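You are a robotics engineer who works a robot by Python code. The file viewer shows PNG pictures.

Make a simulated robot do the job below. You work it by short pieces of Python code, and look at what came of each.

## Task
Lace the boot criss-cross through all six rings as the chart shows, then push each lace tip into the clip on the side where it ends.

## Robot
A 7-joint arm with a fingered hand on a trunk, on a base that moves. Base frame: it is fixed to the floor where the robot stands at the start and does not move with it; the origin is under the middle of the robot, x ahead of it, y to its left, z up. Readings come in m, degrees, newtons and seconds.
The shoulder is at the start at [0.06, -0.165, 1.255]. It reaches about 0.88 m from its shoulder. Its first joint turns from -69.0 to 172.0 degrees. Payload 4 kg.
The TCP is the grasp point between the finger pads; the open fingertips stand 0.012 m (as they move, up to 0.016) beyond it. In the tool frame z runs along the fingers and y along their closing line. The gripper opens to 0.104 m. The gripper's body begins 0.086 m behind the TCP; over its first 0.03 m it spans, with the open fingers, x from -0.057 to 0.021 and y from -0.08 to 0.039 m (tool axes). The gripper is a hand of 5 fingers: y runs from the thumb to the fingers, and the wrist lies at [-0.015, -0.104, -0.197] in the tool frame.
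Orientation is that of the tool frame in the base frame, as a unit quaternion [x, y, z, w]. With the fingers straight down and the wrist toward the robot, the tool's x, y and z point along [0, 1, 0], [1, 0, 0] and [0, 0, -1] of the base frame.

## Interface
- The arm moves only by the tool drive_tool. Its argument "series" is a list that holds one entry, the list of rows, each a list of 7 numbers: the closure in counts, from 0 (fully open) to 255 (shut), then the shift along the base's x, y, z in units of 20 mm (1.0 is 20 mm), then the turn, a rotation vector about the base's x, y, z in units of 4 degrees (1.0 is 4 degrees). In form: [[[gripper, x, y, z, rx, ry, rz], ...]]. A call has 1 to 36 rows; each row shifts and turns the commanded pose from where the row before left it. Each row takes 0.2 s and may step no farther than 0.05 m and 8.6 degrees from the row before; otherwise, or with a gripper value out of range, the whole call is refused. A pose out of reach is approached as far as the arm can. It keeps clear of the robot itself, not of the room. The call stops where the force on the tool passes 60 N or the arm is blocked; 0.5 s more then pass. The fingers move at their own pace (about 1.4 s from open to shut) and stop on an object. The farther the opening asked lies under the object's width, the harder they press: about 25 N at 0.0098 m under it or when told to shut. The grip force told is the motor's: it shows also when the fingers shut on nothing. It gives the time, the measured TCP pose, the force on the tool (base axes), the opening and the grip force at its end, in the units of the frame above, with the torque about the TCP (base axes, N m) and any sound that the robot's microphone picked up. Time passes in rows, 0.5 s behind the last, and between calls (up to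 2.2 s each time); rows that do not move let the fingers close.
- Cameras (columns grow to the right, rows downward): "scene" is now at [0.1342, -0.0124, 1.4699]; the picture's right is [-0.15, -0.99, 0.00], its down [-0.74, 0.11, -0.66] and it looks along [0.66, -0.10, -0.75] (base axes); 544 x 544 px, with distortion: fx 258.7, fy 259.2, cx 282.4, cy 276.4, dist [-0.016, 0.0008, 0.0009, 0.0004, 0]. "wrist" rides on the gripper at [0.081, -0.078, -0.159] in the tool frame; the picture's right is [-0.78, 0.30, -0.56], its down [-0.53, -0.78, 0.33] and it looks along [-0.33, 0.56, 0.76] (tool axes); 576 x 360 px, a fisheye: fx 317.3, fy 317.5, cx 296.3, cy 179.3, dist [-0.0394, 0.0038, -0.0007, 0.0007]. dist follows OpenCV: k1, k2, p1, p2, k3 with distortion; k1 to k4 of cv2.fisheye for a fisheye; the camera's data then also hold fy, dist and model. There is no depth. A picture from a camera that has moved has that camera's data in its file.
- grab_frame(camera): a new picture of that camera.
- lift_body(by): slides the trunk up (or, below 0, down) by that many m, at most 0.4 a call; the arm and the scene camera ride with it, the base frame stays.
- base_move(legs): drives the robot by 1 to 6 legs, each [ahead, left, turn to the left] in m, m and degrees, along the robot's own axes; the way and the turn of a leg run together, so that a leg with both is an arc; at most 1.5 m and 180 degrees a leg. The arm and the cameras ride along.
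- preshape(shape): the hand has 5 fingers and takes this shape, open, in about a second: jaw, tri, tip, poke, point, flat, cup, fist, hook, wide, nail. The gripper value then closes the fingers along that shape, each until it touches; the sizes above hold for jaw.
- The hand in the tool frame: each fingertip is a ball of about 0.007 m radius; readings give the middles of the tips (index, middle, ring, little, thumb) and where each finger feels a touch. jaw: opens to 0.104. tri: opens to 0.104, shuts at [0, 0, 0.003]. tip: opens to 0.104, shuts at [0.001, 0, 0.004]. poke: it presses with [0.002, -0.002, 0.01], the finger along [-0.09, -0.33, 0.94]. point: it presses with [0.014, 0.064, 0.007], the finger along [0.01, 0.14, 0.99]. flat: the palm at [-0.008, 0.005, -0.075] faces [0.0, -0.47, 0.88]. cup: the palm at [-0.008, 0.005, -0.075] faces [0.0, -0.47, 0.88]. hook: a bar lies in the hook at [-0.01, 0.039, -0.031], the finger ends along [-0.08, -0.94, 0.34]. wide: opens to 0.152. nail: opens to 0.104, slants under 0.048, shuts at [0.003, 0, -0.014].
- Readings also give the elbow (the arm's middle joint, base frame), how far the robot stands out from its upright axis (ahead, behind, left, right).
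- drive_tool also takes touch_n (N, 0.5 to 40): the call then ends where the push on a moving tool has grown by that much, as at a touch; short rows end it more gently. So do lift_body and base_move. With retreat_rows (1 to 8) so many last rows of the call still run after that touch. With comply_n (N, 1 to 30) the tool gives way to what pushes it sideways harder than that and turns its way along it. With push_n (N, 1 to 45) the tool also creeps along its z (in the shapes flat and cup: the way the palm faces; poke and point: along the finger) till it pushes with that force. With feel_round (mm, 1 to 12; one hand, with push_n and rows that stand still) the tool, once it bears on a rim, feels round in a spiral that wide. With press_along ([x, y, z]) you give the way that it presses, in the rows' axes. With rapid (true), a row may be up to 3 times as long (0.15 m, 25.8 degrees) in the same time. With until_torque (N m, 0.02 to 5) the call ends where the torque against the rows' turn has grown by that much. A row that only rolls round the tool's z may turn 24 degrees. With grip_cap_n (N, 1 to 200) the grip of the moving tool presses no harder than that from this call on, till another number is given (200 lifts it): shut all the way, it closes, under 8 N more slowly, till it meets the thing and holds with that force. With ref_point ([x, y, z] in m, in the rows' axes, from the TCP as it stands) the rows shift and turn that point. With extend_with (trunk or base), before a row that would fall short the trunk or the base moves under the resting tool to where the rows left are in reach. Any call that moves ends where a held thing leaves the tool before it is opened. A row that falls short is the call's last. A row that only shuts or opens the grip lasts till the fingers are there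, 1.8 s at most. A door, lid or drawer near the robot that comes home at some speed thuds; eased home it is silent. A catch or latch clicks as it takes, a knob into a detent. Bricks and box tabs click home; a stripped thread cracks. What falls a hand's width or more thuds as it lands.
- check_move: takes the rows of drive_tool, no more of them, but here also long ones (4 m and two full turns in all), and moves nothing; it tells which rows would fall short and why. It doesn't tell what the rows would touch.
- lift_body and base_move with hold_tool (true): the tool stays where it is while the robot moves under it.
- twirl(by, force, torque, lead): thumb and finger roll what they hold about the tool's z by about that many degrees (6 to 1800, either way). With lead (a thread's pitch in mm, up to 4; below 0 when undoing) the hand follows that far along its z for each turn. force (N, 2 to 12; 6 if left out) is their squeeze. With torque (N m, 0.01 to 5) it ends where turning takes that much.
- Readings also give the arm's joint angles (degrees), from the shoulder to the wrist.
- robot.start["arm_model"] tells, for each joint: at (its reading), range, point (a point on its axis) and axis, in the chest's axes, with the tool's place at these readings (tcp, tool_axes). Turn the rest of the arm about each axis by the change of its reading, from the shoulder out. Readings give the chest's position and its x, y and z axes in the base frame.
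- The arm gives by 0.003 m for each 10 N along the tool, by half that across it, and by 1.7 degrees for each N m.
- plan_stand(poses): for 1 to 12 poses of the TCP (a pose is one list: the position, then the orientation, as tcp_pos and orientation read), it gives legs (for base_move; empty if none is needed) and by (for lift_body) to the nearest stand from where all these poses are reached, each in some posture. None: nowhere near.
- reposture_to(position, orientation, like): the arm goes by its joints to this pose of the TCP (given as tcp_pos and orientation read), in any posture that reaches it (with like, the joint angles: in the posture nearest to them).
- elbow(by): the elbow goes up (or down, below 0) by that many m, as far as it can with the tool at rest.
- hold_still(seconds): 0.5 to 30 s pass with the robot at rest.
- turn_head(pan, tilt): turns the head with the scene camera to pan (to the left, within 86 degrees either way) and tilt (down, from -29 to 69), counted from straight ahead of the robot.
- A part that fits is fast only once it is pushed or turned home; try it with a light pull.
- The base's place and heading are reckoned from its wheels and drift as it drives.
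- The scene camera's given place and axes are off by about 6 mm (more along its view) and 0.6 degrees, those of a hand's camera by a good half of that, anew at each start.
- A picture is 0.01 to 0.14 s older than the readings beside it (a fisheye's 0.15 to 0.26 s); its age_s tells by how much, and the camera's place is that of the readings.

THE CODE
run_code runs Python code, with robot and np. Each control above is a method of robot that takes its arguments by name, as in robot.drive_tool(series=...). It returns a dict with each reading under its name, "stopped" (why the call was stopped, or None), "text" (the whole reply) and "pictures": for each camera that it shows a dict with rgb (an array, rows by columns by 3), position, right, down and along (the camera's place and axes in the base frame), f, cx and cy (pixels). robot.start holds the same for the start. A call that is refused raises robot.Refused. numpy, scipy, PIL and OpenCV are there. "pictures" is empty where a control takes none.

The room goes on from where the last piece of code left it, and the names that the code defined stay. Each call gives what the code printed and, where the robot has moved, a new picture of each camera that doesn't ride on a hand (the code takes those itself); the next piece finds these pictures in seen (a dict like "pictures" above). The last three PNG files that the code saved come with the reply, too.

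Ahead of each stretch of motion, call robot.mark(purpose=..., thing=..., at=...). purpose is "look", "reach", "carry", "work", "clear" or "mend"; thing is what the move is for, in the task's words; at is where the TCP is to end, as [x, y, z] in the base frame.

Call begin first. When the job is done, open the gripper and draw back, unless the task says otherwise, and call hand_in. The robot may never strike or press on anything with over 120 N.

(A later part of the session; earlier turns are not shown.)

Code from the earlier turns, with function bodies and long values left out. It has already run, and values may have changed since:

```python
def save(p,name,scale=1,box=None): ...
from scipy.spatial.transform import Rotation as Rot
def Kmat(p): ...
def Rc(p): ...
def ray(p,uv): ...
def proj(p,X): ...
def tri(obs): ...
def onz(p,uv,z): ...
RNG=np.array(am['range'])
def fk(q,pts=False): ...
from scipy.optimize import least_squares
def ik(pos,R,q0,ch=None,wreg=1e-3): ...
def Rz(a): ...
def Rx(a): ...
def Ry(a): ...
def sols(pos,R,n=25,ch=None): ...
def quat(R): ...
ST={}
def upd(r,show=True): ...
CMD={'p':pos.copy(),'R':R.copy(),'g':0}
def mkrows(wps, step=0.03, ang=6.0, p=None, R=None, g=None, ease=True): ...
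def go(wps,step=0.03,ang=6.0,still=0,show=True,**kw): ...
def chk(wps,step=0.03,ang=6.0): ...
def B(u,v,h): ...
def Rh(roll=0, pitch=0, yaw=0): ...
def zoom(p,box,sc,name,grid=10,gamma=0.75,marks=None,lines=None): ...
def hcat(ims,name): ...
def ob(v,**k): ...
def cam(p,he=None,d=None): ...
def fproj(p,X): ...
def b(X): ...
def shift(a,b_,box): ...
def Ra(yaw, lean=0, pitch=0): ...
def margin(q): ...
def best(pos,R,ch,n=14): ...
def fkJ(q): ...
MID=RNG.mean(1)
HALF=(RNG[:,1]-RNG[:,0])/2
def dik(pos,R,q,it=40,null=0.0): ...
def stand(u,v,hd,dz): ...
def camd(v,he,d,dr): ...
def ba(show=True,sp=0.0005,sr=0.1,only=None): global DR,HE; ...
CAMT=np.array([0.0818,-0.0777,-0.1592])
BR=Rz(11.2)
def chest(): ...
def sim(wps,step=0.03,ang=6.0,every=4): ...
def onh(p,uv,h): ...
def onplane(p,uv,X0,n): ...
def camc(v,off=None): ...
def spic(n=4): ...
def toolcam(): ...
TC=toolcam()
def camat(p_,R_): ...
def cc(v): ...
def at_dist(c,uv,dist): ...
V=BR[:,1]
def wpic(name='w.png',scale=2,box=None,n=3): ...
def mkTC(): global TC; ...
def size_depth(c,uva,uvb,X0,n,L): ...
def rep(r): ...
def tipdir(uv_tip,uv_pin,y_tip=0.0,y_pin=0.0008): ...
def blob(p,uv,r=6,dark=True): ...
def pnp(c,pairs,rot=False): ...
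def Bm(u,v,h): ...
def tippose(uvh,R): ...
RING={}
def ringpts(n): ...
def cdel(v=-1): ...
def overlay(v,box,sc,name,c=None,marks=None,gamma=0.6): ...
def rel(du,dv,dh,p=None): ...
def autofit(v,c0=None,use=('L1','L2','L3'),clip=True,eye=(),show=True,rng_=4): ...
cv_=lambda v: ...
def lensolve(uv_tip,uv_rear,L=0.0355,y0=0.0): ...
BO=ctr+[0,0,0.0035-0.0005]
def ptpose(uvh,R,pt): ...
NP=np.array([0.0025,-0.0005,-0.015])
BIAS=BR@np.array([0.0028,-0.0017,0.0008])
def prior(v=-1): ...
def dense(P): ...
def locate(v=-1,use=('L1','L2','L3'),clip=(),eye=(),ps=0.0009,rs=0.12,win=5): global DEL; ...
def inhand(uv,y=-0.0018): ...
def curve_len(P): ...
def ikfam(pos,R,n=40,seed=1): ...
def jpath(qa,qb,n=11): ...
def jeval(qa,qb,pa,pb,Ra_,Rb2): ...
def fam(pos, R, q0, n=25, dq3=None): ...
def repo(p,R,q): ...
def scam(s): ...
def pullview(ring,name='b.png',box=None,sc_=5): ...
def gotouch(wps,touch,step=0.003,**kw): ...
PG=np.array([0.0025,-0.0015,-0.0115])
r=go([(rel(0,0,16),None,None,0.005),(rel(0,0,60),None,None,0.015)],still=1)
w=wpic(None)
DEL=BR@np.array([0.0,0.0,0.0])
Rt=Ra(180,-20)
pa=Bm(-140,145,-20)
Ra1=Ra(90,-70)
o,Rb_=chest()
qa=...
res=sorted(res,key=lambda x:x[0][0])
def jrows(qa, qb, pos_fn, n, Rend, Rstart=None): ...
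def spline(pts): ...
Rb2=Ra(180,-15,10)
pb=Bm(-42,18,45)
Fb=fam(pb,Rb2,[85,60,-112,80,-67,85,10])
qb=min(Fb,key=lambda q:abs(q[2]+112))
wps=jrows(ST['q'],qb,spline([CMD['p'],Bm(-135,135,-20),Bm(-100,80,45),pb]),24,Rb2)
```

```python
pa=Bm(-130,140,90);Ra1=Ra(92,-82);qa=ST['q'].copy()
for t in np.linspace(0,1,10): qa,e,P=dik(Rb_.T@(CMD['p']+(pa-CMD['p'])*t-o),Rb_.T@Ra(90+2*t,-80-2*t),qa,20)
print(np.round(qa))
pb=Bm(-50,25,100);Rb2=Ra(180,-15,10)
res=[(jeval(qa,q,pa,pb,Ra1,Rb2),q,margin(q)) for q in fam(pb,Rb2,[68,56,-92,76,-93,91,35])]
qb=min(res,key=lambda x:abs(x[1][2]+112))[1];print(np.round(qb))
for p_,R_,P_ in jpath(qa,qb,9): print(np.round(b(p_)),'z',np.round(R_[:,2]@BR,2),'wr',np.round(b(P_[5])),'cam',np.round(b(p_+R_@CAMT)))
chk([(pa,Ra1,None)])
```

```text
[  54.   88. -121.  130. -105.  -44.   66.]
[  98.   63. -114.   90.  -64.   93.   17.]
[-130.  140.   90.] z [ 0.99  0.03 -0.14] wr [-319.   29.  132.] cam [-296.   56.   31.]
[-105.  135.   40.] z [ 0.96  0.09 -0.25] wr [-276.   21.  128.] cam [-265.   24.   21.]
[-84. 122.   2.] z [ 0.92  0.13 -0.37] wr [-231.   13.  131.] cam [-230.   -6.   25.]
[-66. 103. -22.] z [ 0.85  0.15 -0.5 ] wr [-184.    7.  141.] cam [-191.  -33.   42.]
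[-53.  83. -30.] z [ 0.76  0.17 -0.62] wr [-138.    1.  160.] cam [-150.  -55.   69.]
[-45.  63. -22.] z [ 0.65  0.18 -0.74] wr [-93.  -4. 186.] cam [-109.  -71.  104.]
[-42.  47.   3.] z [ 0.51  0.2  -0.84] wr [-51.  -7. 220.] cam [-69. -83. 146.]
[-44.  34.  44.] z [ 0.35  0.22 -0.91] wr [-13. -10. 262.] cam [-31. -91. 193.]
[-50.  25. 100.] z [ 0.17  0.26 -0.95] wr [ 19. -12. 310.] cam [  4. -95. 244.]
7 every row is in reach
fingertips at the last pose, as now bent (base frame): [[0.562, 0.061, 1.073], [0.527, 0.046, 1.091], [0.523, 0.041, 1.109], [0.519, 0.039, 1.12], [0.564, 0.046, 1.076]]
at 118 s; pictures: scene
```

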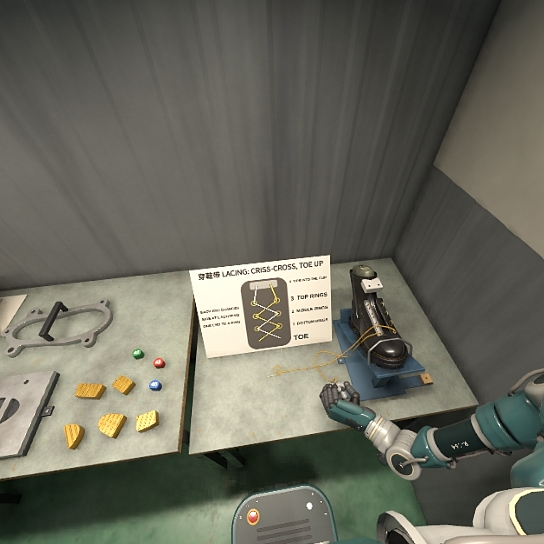

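```python
def wristpath(qa,qb,pos_fn,ts):
    o,Rb_=chest();out=[];q=qa.copy()
    for t in ts:
        ql=qa+(qb-qa)*t;tgt_=Rb_.T@(pos_fn(t)-o);idx=[0,1,3];q=np.where(np.isin(range(7),idx),q,ql)
        for it in range(30):
            p,R,J,P=fkJ(q);dq=np.linalg.solve(J[:3,idx].T@J[:3,idx]+1e-5*np.eye(3),J[:3,idx].T@(tgt_-p));q[idx]+=np.degrees(np.clip(dq,-0.2,0.2))
        p,R,J,P=fkJ(q);out.append((o+Rb_@p,Rb_@R,q.copy()))
    return out
pb=Bm(-45,18,50);qb=min(fam(pb,Rb2,[85,60,-112,80,-67,85,10]),key=lambda q:abs(q[2]+112))
pf=spline([CMD['p'],Bm(-135,135,-20),Bm(-100,80,50),pb])
WP=wristpath(ST['q'].copy(),qb,pf,np.linspace(0,1,21))
for p_,R_,q_ in WP[::2]: print(np.round(b(p_)),np.round(q_),'cam',np.round(b(p_+R_@CAMT)),'z',np.round(R_[:,2]@BR,2))
wps=[(p_,R_,None) for p_,R_,q_ in WP[1:] if q_[5]<-14]
sim(wps,every=2,ang=8)
```

```text
[-122.  151. -110.] [  38.   56. -122.   94.  -99.  -64.   68.] cam [-293.   73. -162.] z [ 0.98 -0.   -0.17]
[-129.  148.  -83.] [  43.   66. -121.  106.  -96.  -49.   63.] cam [-301.   59. -106.] z [ 0.95  0.02 -0.3 ]
[-134.  145.  -57.] [  48.   73. -120.  115.  -92.  -34.   57.] cam [-299.   42.  -54.] z [ 0.92  0.06 -0.39]
[-135.  139.  -30.] [  55.   80. -119.  122.  -89.  -18.   52.] cam [-289.   21.   -6.] z [ 0.89  0.1  -0.45]
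[-133.  128.   -5.] [  62.   86. -118.  125.  -86.   -3.   46.] cam [-271.   -2.   38.] z [ 0.86  0.15 -0.49]
[-125.  114.   19.] [  71.   90. -116.  127.  -83.   13.   41.] cam [-245.  -27.   80.] z [ 0.82  0.2  -0.53]
[-114.   98.   38.] [  79.   91. -115.  125.  -80.   28.   35.] cam [-212.  -51.  118.] z [ 0.78  0.25 -0.58]
[-99.  79.  51.] [  86.   88. -114.  121.  -76.   43.   30.] cam [-170.  -73.  151.] z [ 0.7   0.29 -0.65]
[-82.  59.  55.] [  90.   82. -113.  113.  -73.   59.   24.] cam [-116.  -89.  178.] z [ 0.58  0.32 -0.75]
[-64.  39.  54.] [  91.   73. -112.  101.  -70.   74.   19.] cam [-54. -97. 194.] z [ 0.39  0.31 -0.87]
[-45.  18.  50.] [  89.   61. -111.   85.  -67.   89.   13.] cam [   9. -102.  194.] z [ 0.17  0.26 -0.95]
1 e0.0000 [  45   65 -123  106  -95  -50   62] tcp [-129.  148.  -83.] elb [-331. -133.  267.] wr [-307.   43.    0.] cam [-301.   59. -106.]
3 e0.0000 [  52   73 -124  115  -92  -35   57] tcp [-134.  145.  -57.] elb [-350. -152.  307.] wr [-295.   36.   54.] cam [-299.   42.  -54.]
5 e0.0000 [  59   80 -123  122  -89  -19   52] tcp [-135.  139.  -30.] elb [-375. -164.  339.] wr [-279.   28.  101.] cam [-289.   21.   -6.]
at 118 s; pictures: none, as the robot has not moved
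```

```python
robot.mark(purpose='carry',thing='the left lace tip to the bottom right ring',at=pb.tolist())
r=go(wps,ang=8)
r=repo(WP[12][0],WP[12][1],WP[12][2])
if r['joint angles'][5]>10 and 'touch' in r['text']:
    r=go([(p_,R_,None) for p_,R_,q_ in WP[13:]],ang=8,still=2);rep(r)
w=wpic()
```

```text
t 120.0 stop None p [0.5712, 0.0545, 0.956] F [0.3, -0.1, -0.9] w 0.0 g 3.2 q [57.0, 80.1, -121.0, 121.5, -90.5, -18.8, 53.2] elb [0.3923, -0.2839, 1.329]
  err mm [ 1.9 -2.2 -0.2] deg [0.34 0.04 0.01]
t 121.7 stop None p [0.5996, 0.0215, 1.0245] F [1.4, 0.4, -0.5] w 0.0 g 3.3 q [71.5, 91.0, -108.2, 125.7, -79.6, 27.7, 35.1] elb [0.3445, -0.3011, 1.3662]
t 124.0 stop None p [0.6815, -0.0434, 1.0375] F [-0.8, -1.0, 0.4] w 0.0 g 2.9 q [84.9, 62.5, -104.7, 86.3, -69.0, 91.5, 14.9] elb [0.4957, -0.2241, 1.3545]
  err mm [-0.   0.6  0.9] deg [-0.09  0.14 -0.1 ]
    mean force: [0.35, -0.39, 0.15]
    moment: [0.04, -0.01, 0.02]
    width: 0.0
    grasp_force: 2.9
    fingertips: [[0.0038, 0.0035, -0.0131], [-0.0074, -0.0038, -0.0513], [-0.025, -0.0057, -0.0595], [-0.0362, -0.0067, -0.066], [0.0018, -0.011, -0.0155]]
    touch: [[0.0004, -0.0026, -0.0076], -, -, -, [0.0001, -0.0067, -0.009]]
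WV 45 given-cmd [1.1 3.8 0.2]
at 124 s; pictures: scene, w.png
```

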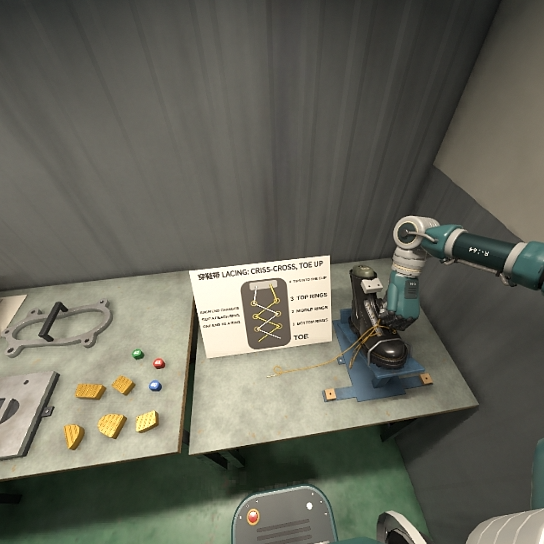

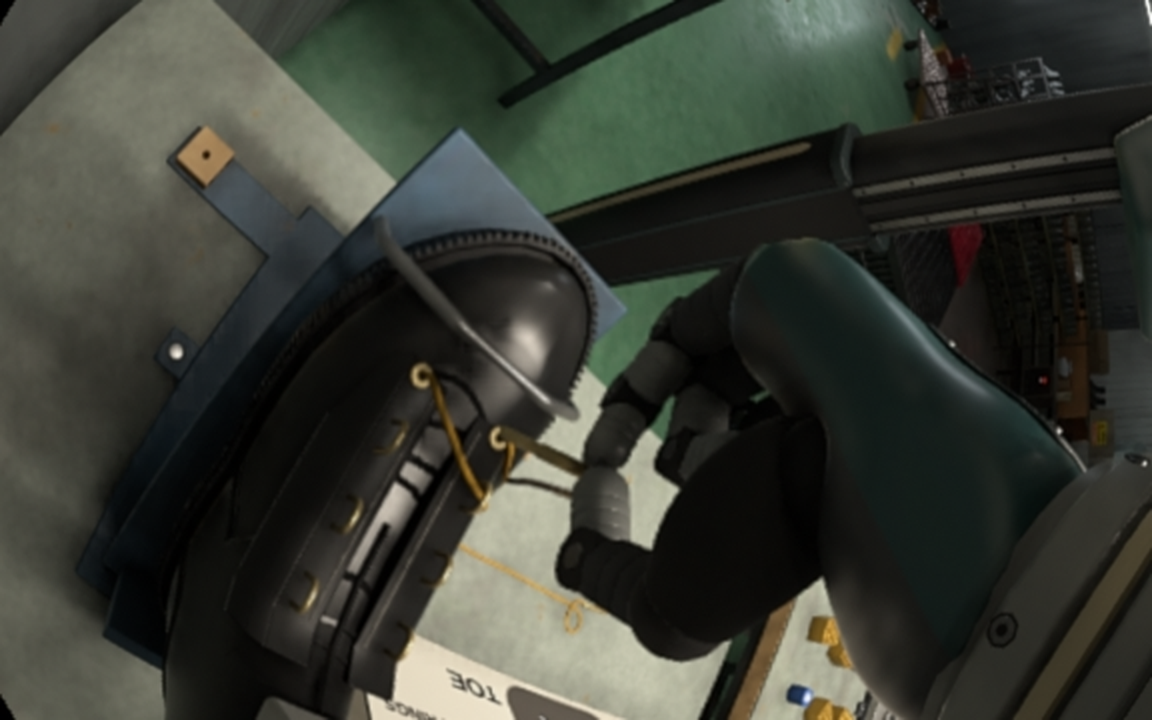

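```python
c=locate(-1,use=('R1','R2','R3','L2'),ps=0.003,win=8)
overlay(-1,(135,165,315,340),6,'a.png',c=c,gamma=0.6)
s6=spic(4);zoom(s6,(330,290,430,390),9,'b.png',gamma=0.7)
```

```text
DEL [0.  3.  0.3] vs prior [-3.9  0.9 -0.8] rms 0.22 NP [-46.8  14.7  64. ]
at 124 s; pictures: a.png, b.png
```

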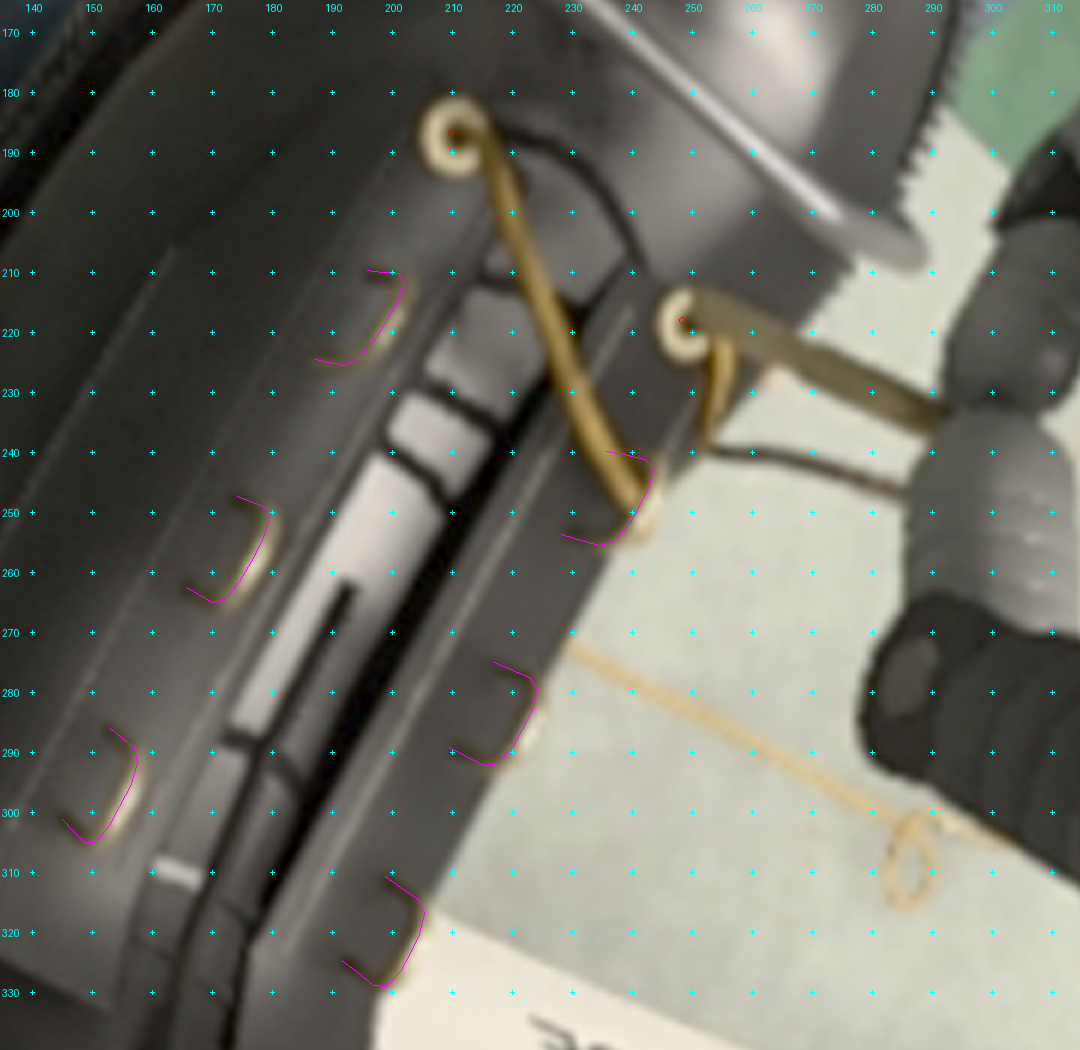

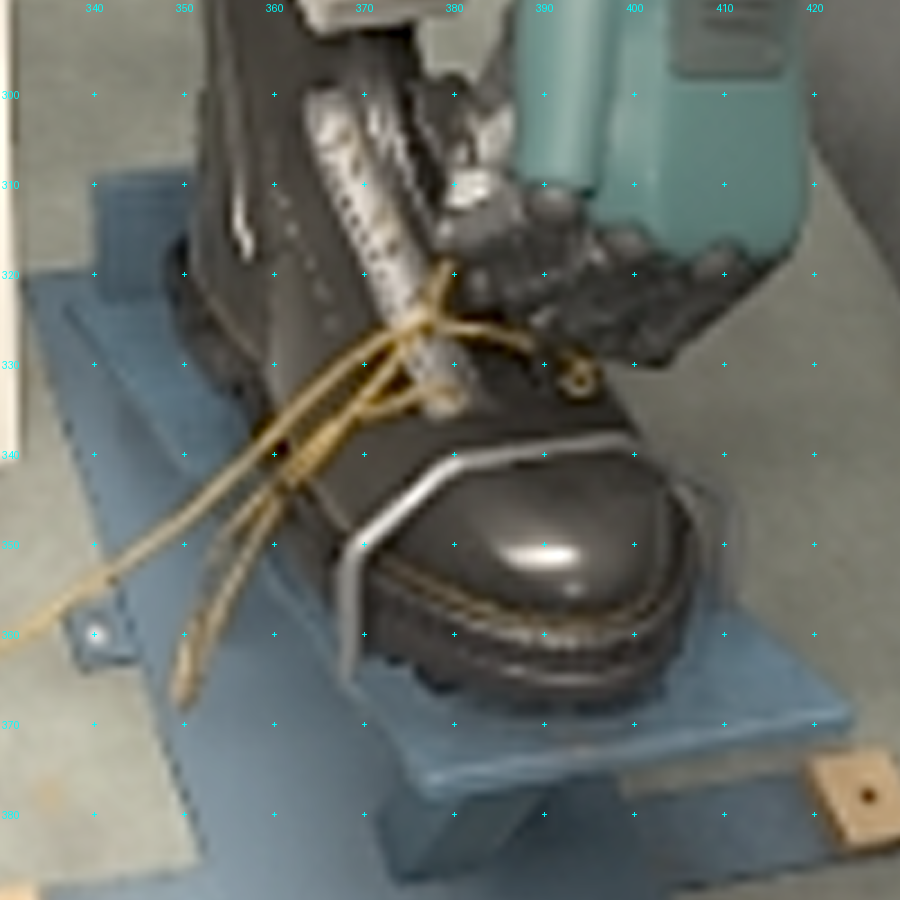

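```python
BIAS0=BIAS.copy();BIAS180=BR@np.array([-0.0011,-0.0008,0.0]);BIAS=BIAS180
print(inhand((297,237.5),-0.0045));TT=inhand((249.7,214.8),-0.0045)
PN=np.array([0.0005,-0.0045,-0.0085]);d=TT-PN;print(np.linalg.norm(d),np.degrees(np.arctan2(d[0],d[2])))
Rt=Ra(180,-18,8)
robot.mark(purpose='work',thing='the left lace tip through the bottom right ring',at=ptpose((-30,-11,0),Ra(180,5,8),PN)[0].tolist())
wps=[ptpose((-40,-13,14),Rt,TT),ptpose((-30,-13,1),Rt,TT)]
for wp in wps: print(b(wp[0]+DEL+wp[1]@PN))
r=go(wps,step=0.008,still=2);rep(r)
w=wpic(None);c=locate(-1,use=('R1','R2','R3'))
print('tip',b(CMD['p']+DEL+ST['R']@TT))
overlay(-1,(215,170,325,270),9,'a.png',c=c,gamma=0.6,marks=[(249.7,214.8)])
```

```text
in hand [  3.9  -4.5 -11.9]
[ 0.0039 -0.0045 -0.0119]
in hand [33.3 -4.5 -5.8]
0.032892494321353834 85.21372746404933
[-41.7729  17.3254  26.6151]
[-31.7729  17.3254  13.6151]
t 126.3 stop None p [0.6924, -0.0433, 0.9931] F [0.4, -1.1, -0.1] w 0.0 g 2.6 q [79.0, 57.6, -104.7, 76.3, -66.9, 89.6, 7.4] elb [0.5132, -0.2033, 1.3315]
  err mm [ 1.1 -0.7  1.6] deg [-0.18  0.04 -0.12]
    mean force: [-0.12, 0.34, -0.08]
    moment: [0.02, 0.01, -0.01]
    width: 0.0
    grasp_force: 2.6
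    fingertips: [[0.0038, 0.0035, -0.0131], [-0.0074, -0.0038, -0.0513], [-0.025, -0.0057, -0.0595], [-0.0362, -0.0067, -0.066], [0.0018, -0.011, -0.0155]]
    touch: [[0.0001, -0.0024, -0.0075], -, -, -, [0.0, -0.0057, -0.0086]]
WV 46 given-cmd [1.2 0.5 0.5]
DEL [1.2 1.1 0.5] vs prior [1.2 1.4 0. ] rms 0.24 NP [-35.3  11.5  18.8]
tip [-28.8802 -14.9401   1.3186]
at 126 s; pictures: scene, a.png
```

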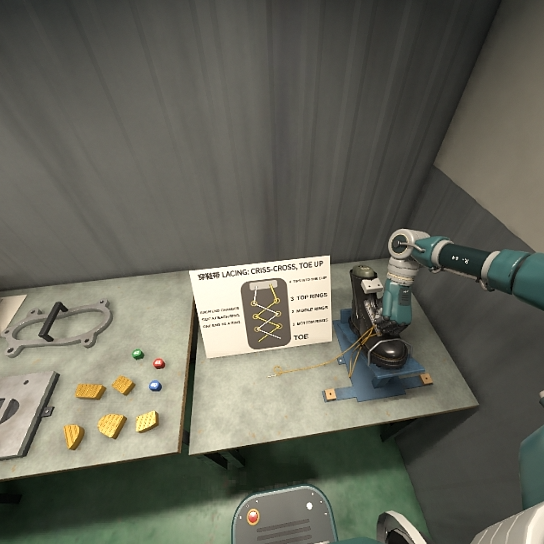

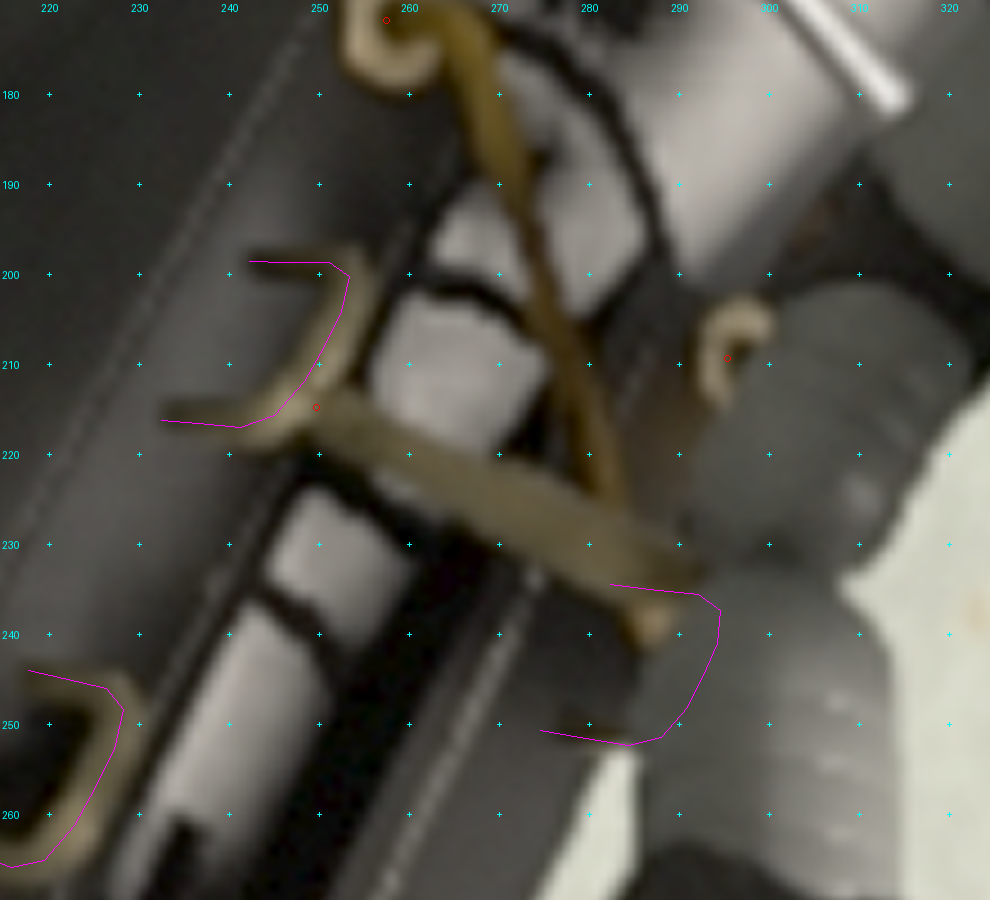

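```python
r=go([ptpose((-30.5,-15.5,-0.7),Rt,TT),ptpose((-30.5,-20,-1),Ra(180,-17,8),TT),ptpose((-30.3,-27,-1.5),Ra(180,-13,8),TT)],step=0.004,still=1);rep(r)
w=wpic(None);c=locate(-1,use=('R2','R3'))
print('tip',b(CMD['p']+DEL+ST['R']@TT))
zoom(w,(230,180,320,260),9,'a.png',gamma=0.6,marks=[(249.7,214.8)])
```

```text
t 128.3 stop None p [0.6932, -0.0546, 0.9872] F [0.1, 0.1, -0.7] w 0.0 g 3.2 q [79.5, 57.5, -105.9, 77.1, -70.4, 89.4, 10.8] elb [0.5162, -0.2002, 1.3349]
  err mm [ 0.7 -0.2  1.3] deg [0.18 0.24 0.14]
    moment: [-0.03, 0.03, -0.01]
    width: 0.0
    grasp_force: 3.2
    fingertips: [[0.0042, 0.0034, -0.0131], [-0.0074, -0.0038, -0.0513], [-0.025, -0.0057, -0.0595], [-0.0362, -0.0067, -0.066], [0.0018, -0.011, -0.0155]]
    touch: [[-0.0004, -0.0018, -0.0079], -, -, -, [0.0009, -0.0062, -0.0091]]
WV 47 given-cmd [0.5 1.2 1.6]
DEL [1.7 1.2 1.8] vs prior [2.3 0.9 0.2] rms 0.20 NP [-36.   1.  15.]
tip [-29.7685 -26.8392  -0.368 ]
at 128 s; pictures: scene, a.png
```

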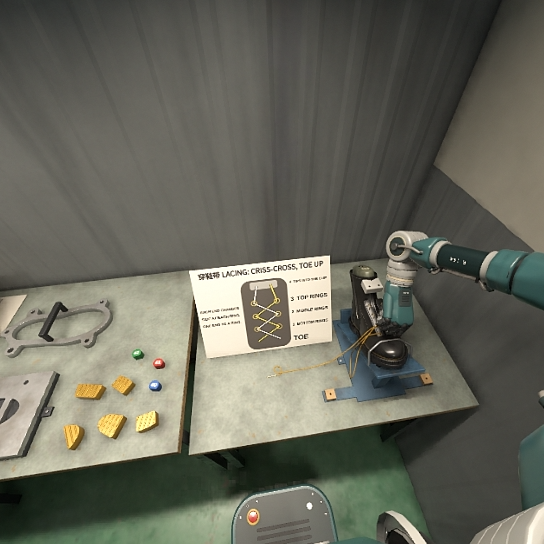

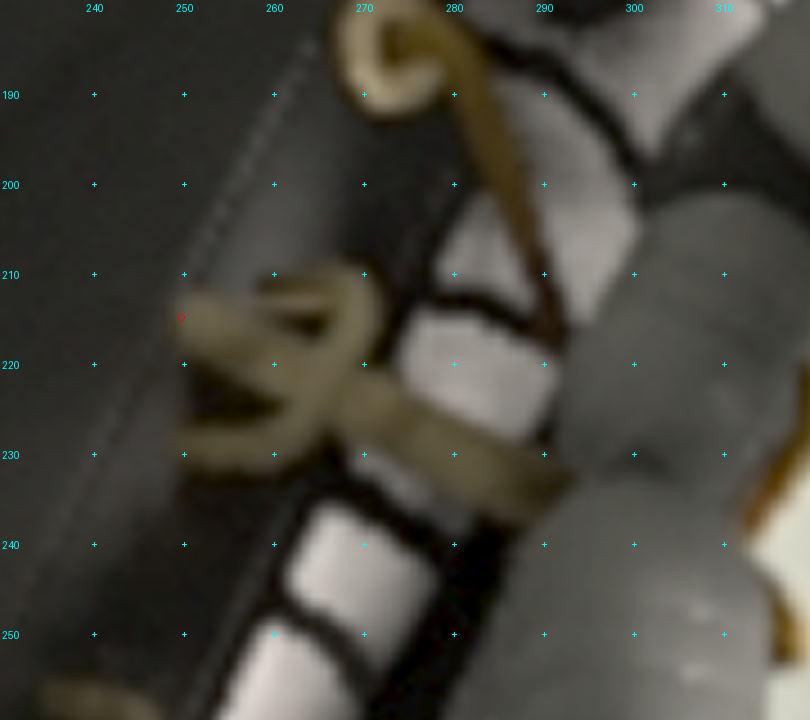

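```python
print(b(CMD['p']+DEL+ST['R']@PN))
r=gotouch([ptpose((-30.3,-2,4.5),Ra(180,-5,8),PN),ptpose((-30,-8,0.8),Ra(180,1,6),PN),ptpose((-30,-15,-1),Ra(180,3,5),PN)],2.0,step=0.003);rep(r)
w=wpic(None);c=locate(-1,use=('R2','R3'))
print('pin',b(CMD['p']+DEL+ST['R']@PN))
overlay(-1,(235,170,335,280),8,'a.png',c=c,gamma=0.6,marks=[(249.7,214.8)])
```

```text
[-31.2057   4.439    9.7079]
t 130.8 stop stopped in row 10: the force on the tool changed by as much as was asked; the commanded pose now lies on the row's line, as far along as the tool got p [0.6954, -0.0695, 0.977] F [-0.6, 2.6, -0.1] w 0.0 g 3.4 q [82.1, 52.5, -112.0, 77.1, -77.3, 91.0, 23.1] elb [0.533, -0.1798, 1.3359]
    moment: [-0.04, -0.03, 0.02]
    width: 0.0
    grasp_force: 3.4
    fingertips: [[0.0042, 0.0036, -0.0132], [-0.0074, -0.0038, -0.0513], [-0.025, -0.0057, -0.0595], [-0.0362, -0.0067, -0.066], [0.0018, -0.011, -0.0155]]
    touch: [[0.004, 0.0003, -0.0108], -, -, -, [0.003, -0.0066, -0.0102]]
WV 48 given-cmd [1.2 1.3 0. ]
DEL [ 0.7  0.4 -0.2] vs prior [ 0.5 -0.  -0.2] rms 0.09 NP [-35.6 -11.4   4.8]
pin [-30.9666  -9.5528  -1.392 ]
at 131 s; pictures: scene, a.png
```

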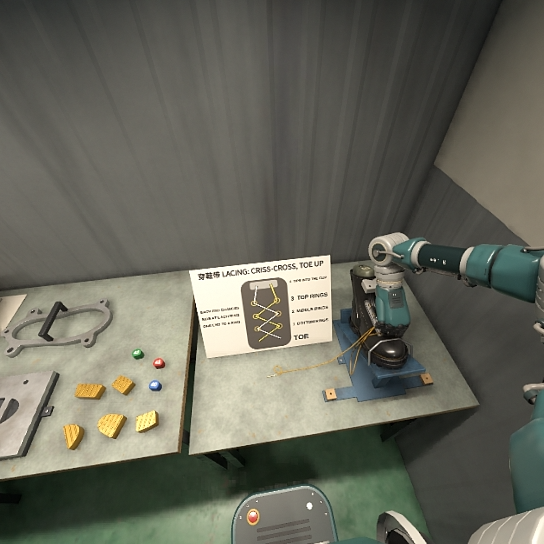

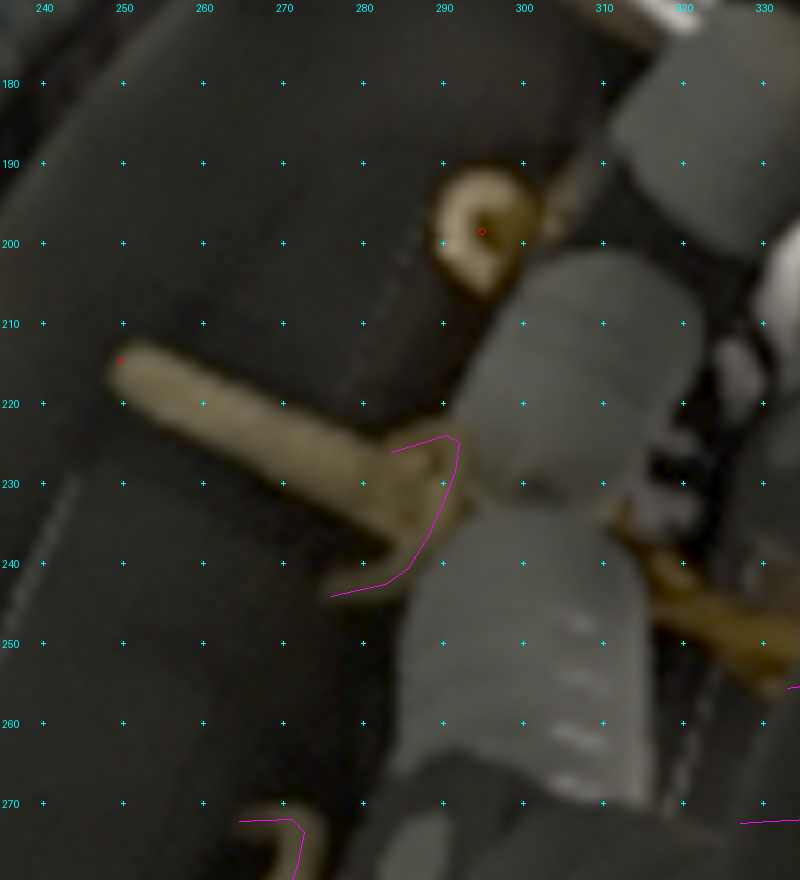

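```python
Rq=Ra(180,0,5)
r=go([(rel(0.5,1,-0.7),None,None),(None,None,222)],still=0);
robot.mark(purpose='reach',thing='the lace tip beyond the bottom right ring',at=ptpose((-30,-30,0),Rq,NP)[0].tolist())
r=go([(rel(0,1,16),None,None),ptpose((-31,-30,19),Rq,NP),ptpose((-31,-30,7),Rq,NP)],step=0.01,still=2);rep(r)
w=wpic(None);c=locate(-1,use=())
overlay(-1,(255,170,355,280),8,'a.png',c=c,gamma=0.55,marks=[fproj(TC,NP)[0]])
```

```text
t 132.0 stop None p [0.6952, -0.069, 0.9765] F [-0.1, 0.2, 1.2] w 0.0138 g 0.1 q [82.1, 52.3, -112.0, 77.1, -77.3, 91.1, 24.0] elb [0.5355, -0.1791, 1.3385]
  err mm [-1.5 -0.7  0.7] deg [-1.37  0.4  -0.32]
t 133.9 stop None p [0.7029, -0.0869, 0.9789] F [-0.1, 0.4, -0.3] w 0.0139 g 0.1 q [81.6, 52.7, -111.3, 73.1, -76.6, 92.7, 19.1] elb [0.5317, -0.1794, 1.3355]
  err mm [-1.4 -0.6  0.1] deg [-1.16  0.33 -0.29]
    mean force: [-0.32, 0.45, -0.16]
    moment: [-0.05, -0.01, 0.03]
    width: 0.0139
    grasp_force: 0.1
    fingertips: [[0.003, 0.0142, -0.0143], [-0.0091, -0.0042, -0.0471], [-0.0228, -0.0059, -0.0561], [-0.0371, -0.0088, -0.062], [0.0024, -0.0155, -0.0147]]
WV 49 given-cmd [-0.4  1.  -1. ]
DEL [-1.5  0.2 -1. ] vs prior [0. 0. 0.] rms 0.00 NP [-33.  -29.9   6.3]
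at 134 s; pictures: scene, a.png
```

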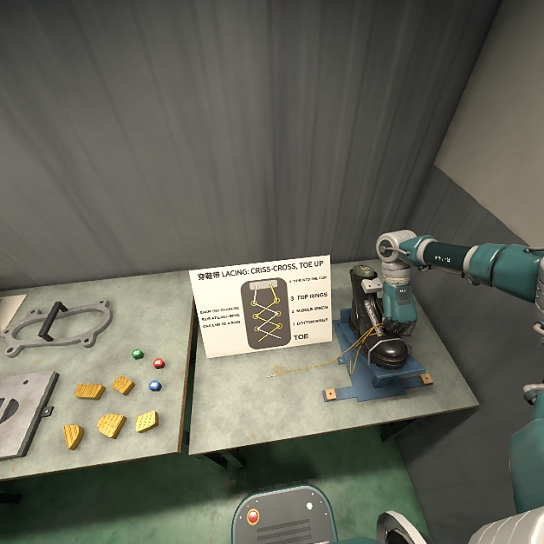

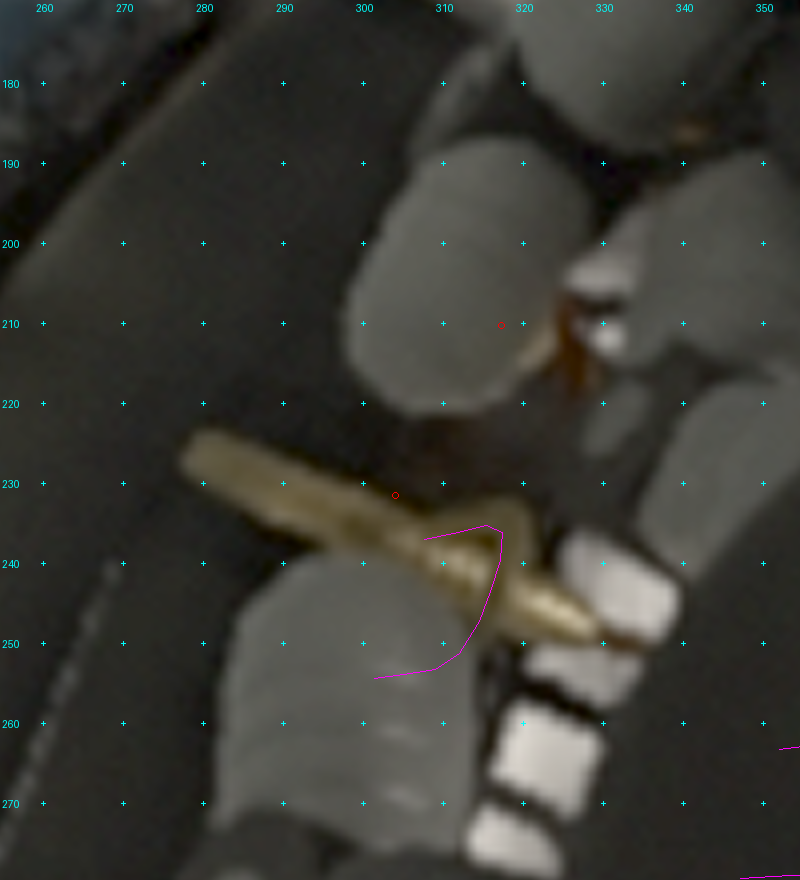

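```python
CMD['R']=ST['R'].copy()
c=locate(-1,use=(),eye=[('R1t',(319.3,241))],ps=0.0012)
T=onh(c,(277.3,225.5),-9.5);A=onh(c,(329.5,248.5),3);print(b(T),b(A),np.linalg.norm(T-A))
t_,a_=b(T),b(A);vv=-29.5;uu=np.interp(vv,[t_[1],a_[1]],[t_[0],a_[0]]);hh=np.interp(vv,[t_[1],a_[1]],[t_[2],a_[2]]);print(uu,hh)
PG=np.array([0.0025,-0.002,-0.0112])
r=go([ptpose((uu,vv,hh-0.5),Rq,PG)],step=0.004,still=1);rep(r)
w=wpic(None);zoom(w,(265,185,345,275),7,'a.png',gamma=0.55,marks=[fproj(TC,NP)[0],fproj(TC,PG)[0]])
```

```text
DEL [ 1.  -0.6 -2.2] vs prior [ 2.5 -0.9 -1.3] rms 0.15 NP [-30.5 -30.8   5. ]
[-31.2969 -41.5022  -9.5   ] [-30.129   -9.3276   3.    ] 0.034537128589396685
-30.86123407071359 -4.837087464909699
t 134.6 stop None p [0.7018, -0.0876, 0.9715] F [0.7, -1.4, 0.5] w 0.0139 g 0.0 q [80.9, 53.1, -111.1, 73.3, -76.6, 91.5, 18.0] elb [0.5325, -0.1833, 1.3328]
  err mm [-0.2 -2.4 -0.7] deg [-0.09  0.02  0.01]
    moment: [0.06, -0.04, 0.0]
    width: 0.0139
    grasp_force: 0.0
    fingertips: [[0.003, 0.0142, -0.0143], [-0.0091, -0.0042, -0.0471], [-0.0228, -0.0059, -0.0561], [-0.0371, -0.0088, -0.062], [0.0029, -0.0151, -0.0156]]
    touch: [[-0.0019, 0.0172, -0.0075], -, -, -, [-0.0071, -0.0353, -0.0172]]
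WV 50 given-cmd [ 1.1 -0.1 -0.3]
at 135 s; pictures: scene, a.png
```

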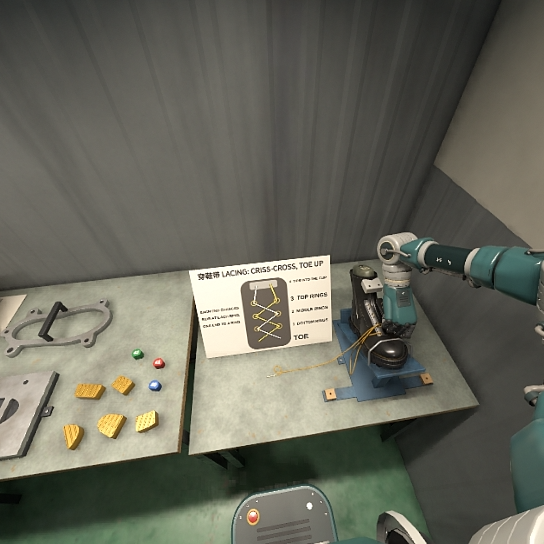

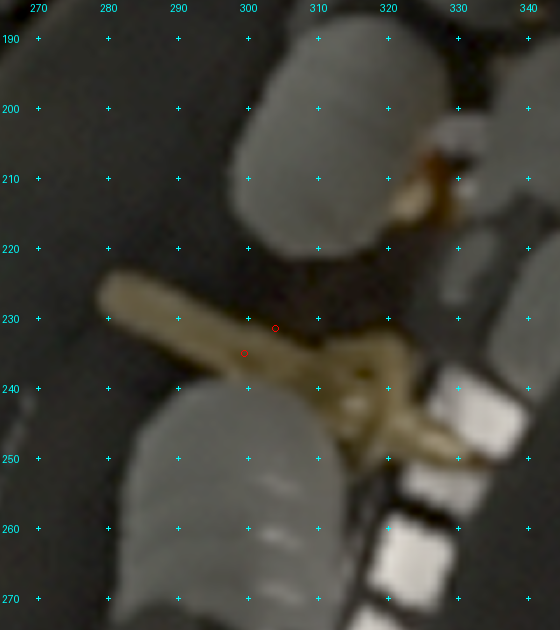

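```python
r=go([(rel(0,-0.5,0.5),None,None),(None,None,255)],still=3,grip_cap_n=3);rep(r)
w=wpic(None);a=zoom(w,(265,185,345,275),6,None,gamma=0.55,marks=[fproj(TC,PG)[0]])
robot.mark(purpose='work',thing='the lace through the bottom right ring',at=rel(0,-40,8).tolist())
r=go([(rel(0,-10,1),None,None,0.005),(rel(0,-22,3),None,None,0.008),(rel(0,-42,10),Ra(180,8,10),None,0.012)],still=1);rep(r)
w=wpic(None);hcat([a,zoom(w,(265,185,345,275),6,None,gamma=0.55,marks=[fproj(TC,PG)[0]])],'a.png')
def plan(q0,targets,wm=1.0,wc=0.6,wx=3.0):
    # targets: (pos, xdir or None, R or None); returns joint list
    o,Rb_=chest();q=q0.copy();out=[]
    for pos,xd,Rw in targets:
        qp=q.copy()
        def f(q):
            p,R,J,P=fkJ(q);p=o+Rb_@p;R=Rb_@R
            z=(q-MID)/HALF;cv=(p+R@CAMT-BO)@V;wv=(o+Rb_@P[5]-BO)@V
            r=[(p-pos)*200,wm*z**5,wc*np.radians(q-qp),[max(0,-0.225-cv)*50,max(0,-0.2-wv)*50]]
            if xd is not None: r.append(wx*(R[:,0]-xd))
            if Rw is not None: r.append(Rw[1]*Rot.from_matrix(R@Rw[0].T).as_rotvec())
            return np.concatenate(r)
        q=least_squares(f,np.clip(q,RNG[:,0]+.5,RNG[:,1]-.5),bounds=(RNG[:,0],RNG[:,1]),x_scale=57.).x
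        p,R,J,P=fkJ(q);out.append((o+Rb_@p,Rb_@R,q.copy()))
    return out
def showplan(PL,k=2):
    for p_,R_,q_ in PL[k-1::k]: print(np.round(b(p_)),np.round(q_).astype(int),'x',np.round(R_[:,0]@BR,2),'z',np.round(R_[:,2]@BR,2),'cam',np.round(b(p_+R_@CAMT)))
unit=lambda x:x/np.linalg.norm(x)
C1=RING['R1'].mean(0)
pf=spline([CMD['p'],Bm(-25,-115,100),Bm(10,-125,280),Bm(50,-105,455)])
PL=plan(ST['q'],[(pf(t),unit(pf(t)-C1),None) for t in np.linspace(0,1,21)[1:]]);showplan(PL)
```

```text
t 136.1 stop None p [0.7015, -0.0871, 0.9717] F [0.5, -0.6, 0.1] w 0.0 g 2.8 q [80.9, 53.2, -111.1, 73.4, -76.6, 91.6, 18.1] elb [0.5283, -0.1814, 1.3336]
  err mm [-0.6 -1.4 -1. ] deg [-0.01  0.11  0.01]
    mean force: [0.82, -1.35, 0.36]
    moment: [0.06, 0.01, -0.03]
    width: 0.0
    grasp_force: 2.8
    fingertips: [[0.0042, 0.0044, -0.0129], [-0.0085, -0.0041, -0.0504], [-0.0253, -0.0067, -0.0581], [-0.0362, -0.008, -0.0639], [0.0027, -0.0095, -0.0146]]
    touch: [[0.0011, -0.0017, -0.0088], -, -, -, [0.0015, -0.0041, -0.0098]]
WV 51 given-cmd [ 1.1  1.1 -0.5]
t 138.1 stop None p [0.7092, -0.1278, 0.9827] F [0.0, -0.2, -0.8] w 0.0 g 3.2 q [83.4, 57.3, -112.6, 77.8, -84.4, 89.7, 23.2] elb [0.5175, -0.2019, 1.3446]
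  err mm [-1.1 -0.9  0. ] deg [-0.14  0.25  0.25]
    moment: [0.03, 0.01, 0.02]
    width: 0.0
    grasp_force: 3.2
    fingertips: [[0.0052, 0.0047, -0.0132], [-0.0084, -0.0048, -0.0528], [-0.0249, -0.0063, -0.0612], [-0.0358, -0.0074, -0.0668], [0.0027, -0.0095, -0.0146]]
    touch: [[0.0022, -0.001, -0.0091], -, -, -, [0.0017, -0.0045, -0.0098]]
WV 52 given-cmd [ 0.6 -0.2  0.2]
[-30. -91.  39.] [  84   65 -109   98 -110   91   41] x [-0.01 -0.9   0.43] z [ 0.44 -0.39 -0.81] cam [-31. -88. 234.]
[ -27. -109.   83.] [  86   69 -111  110 -129   95   45] x [ 0.03 -0.78  0.63] z [ 0.62 -0.48 -0.62] cam [-63. -65. 269.]
[ -21. -122.  128.] [  90   73 -112  115 -138   98   41] x [ 0.07 -0.69  0.72] z [ 0.71 -0.48 -0.52] cam [-74. -59. 305.]
[ -13. -128.  175.] [  94   77 -112  119 -145   99   33] x [ 0.11 -0.61  0.78] z [ 0.78 -0.44 -0.45] cam [-80. -56. 344.]
[  -3. -128.  222.] [  97   81 -109  123 -149   98   23] x [ 0.16 -0.54  0.83] z [ 0.84 -0.36 -0.4 ] cam [-84. -56. 384.]
[   8. -126.  269.] [  97   86 -102  126 -152   93   12] x [ 0.2  -0.47  0.86] z [ 0.9  -0.25 -0.35] cam [-89. -59. 425.]
[  18. -122.  317.] [  95   92  -92  127 -151   81    0] x [ 0.25 -0.4   0.88] z [ 0.95 -0.07 -0.3 ] cam [-99. -71. 464.]
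[  29. -117.  363.] [  96  105  -91  120 -138   35  -25] x [ 0.24 -0.28  0.93] z [ 0.9   0.41 -0.11] cam [-123. -138.  484.]
[  39. -111.  409.] [  95  104  -87  113 -120   21  -46] x [ 0.17 -0.22  0.96] z [ 0.82  0.57 -0.01] cam [-120. -157.  511.]
[  50. -105.  455.] [  96  101  -80  111 -110   27  -56] x [ 0.17 -0.19  0.97] z [ 0.81  0.59 -0.03] cam [-109. -152.  558.]
at 138 s; pictures: scene, a.png
```

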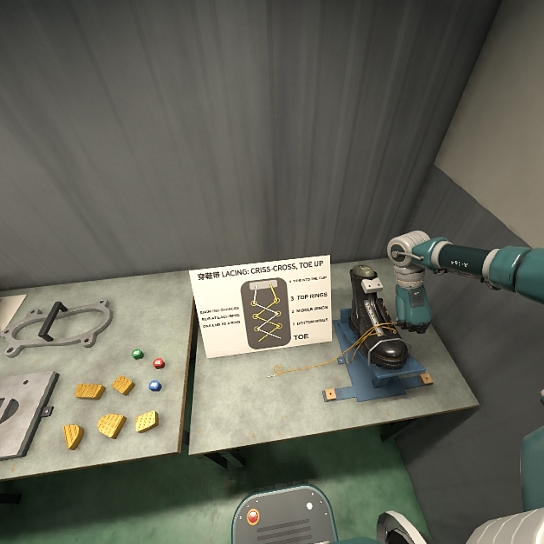

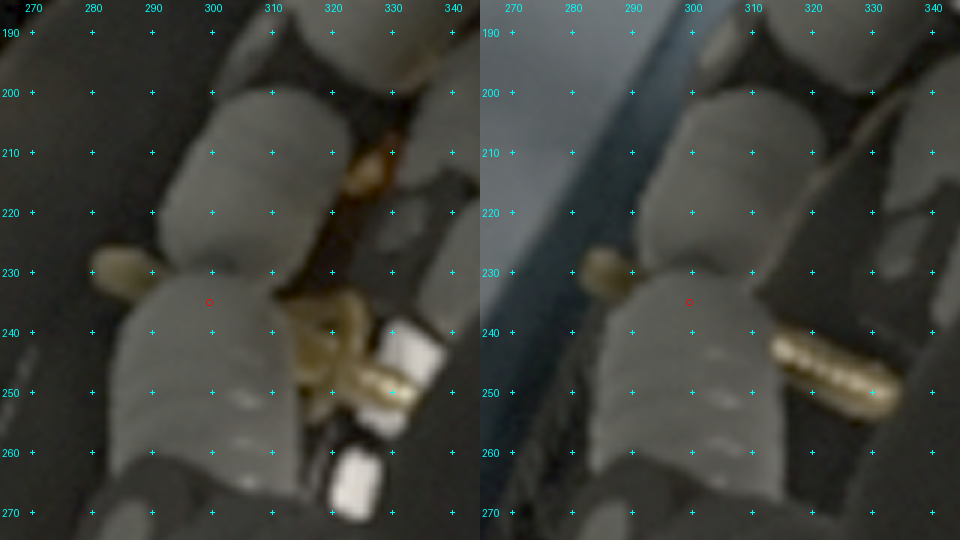

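```python
def Rxz(x,z):
    x=unit(BR@np.array(x,float));z=BR@np.array(z,float);z=unit(z-x*(x@z));return np.array([x,np.cross(z,x),z]).T
def keyR(ts,Rs):
    from scipy.spatial.transform import RotationSpline
    rs=RotationSpline(ts,Rot.from_matrix(Rs));return lambda t:rs(t).as_matrix()
rf=keyR([0,0.2,0.5,1],[CMD['R'],Rxz((0.03,-0.75,0.66),(0.62,-0.45,-0.62)),Rxz((0.12,-0.45,0.88),(0.93,-0.1,-0.3)),Rxz((0.17,-0.19,0.97),(0.85,0.5,-0.1))])
ts=np.linspace(0,1,25)[1:]
wpsU=[(pf(t),rf(t),None) for t in ts]
sim(wpsU,every=3,ang=8);chk(wpsU,ang=8)
print([round(np.linalg.norm(w_[0]+w_[1]@PN-C1),3) for w_ in wpsU[-6:]])
s6=spic(4);zoom(s6,(345,300,425,370),11,'b.png',gamma=0.7)
```

```text
2 e0.0000 [  88   61 -115   90  -98   88   33] tcp [-31. -83.  23.] elb [-254. -122.  373.] wr [  3.   3. 227.] cam [  -8. -104.  215.]
5 e0.0000 [  91   64 -118  101 -112   90   42] tcp [-30. -96.  50.] elb [-269. -132.  382.] wr [-32.  28. 236.] cam [-34. -79. 244.]
8 e0.0000 [  93   67 -121  109 -126   92   48] tcp [ -27. -107.   77.] elb [-283. -139.  386.] wr [-65.  43. 239.] cam [-60. -61. 264.]
11 e0.0000 [  97   73 -125  118 -147   94   48] tcp [ -22. -121.  124.] elb [-317. -154.  389.] wr [-112.   45.  243.] cam [-95. -50. 290.]
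14 e0.0026 [ 103   84 -127  126 -164   88   35] tcp [ -11. -128.  183.] elb [-381. -170.  387.] wr [-154.   22.  268.] cam [-121.  -60.  329.]
17 e0.0306 [ 107   95 -122  129 -164   74   18] tcp [   1. -128.  242.] elb [-445. -174.  373.] wr [-178.   -9.  308.] cam [-131.  -79.  376.]
20 e0.0040 [ 111  102 -115  128 -164   60    3] tcp [  15. -123.  301.] elb [-479. -171.  361.] wr [-186.  -40.  352.] cam [-132.  -95.  426.]
23 e0.0000 [ 113  103 -108  125 -153   50  -13] tcp [  28. -117.  359.] elb [-487. -169.  358.] wr [-186.  -66.  399.] cam [-127. -109.  477.]
26 e0.0000 [ 115  102 -100  119 -137   42  -30] tcp [  41. -110.  417.] elb [-479. -171.  363.] wr [-180.  -92.  446.] cam [-118. -123.  528.]
28 e0.0000 [ 115  100  -95  114 -123   38  -45] tcp [  50. -105.  455.] elb [-468. -172.  369.] wr [-172. -112.  477.] cam [-111. -134.  562.]
29 would fall short: row 16, 17, 18 (row 16: joint 3, 5 at its end (1 is at the shoulder); short by 0.009 m and 3.0 degrees; another posture of the arm reaches the last pose; with extend_with the robot looks for a place from which the rows are in reach)
fingertips at the last pose, as now bent (base frame): [[0.792, -0.158, 1.446], [0.755, -0.177, 1.438], [0.744, -0.178, 1.422], [0.737, -0.179, 1.412], [0.782, -0.149, 1.448]]
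[np.float64(0.376), np.float64(0.394), np.float64(0.413), np.float64(0.431), np.float64(0.45), np.float64(0.468)]
at 138 s; pictures: scene, b.png
```

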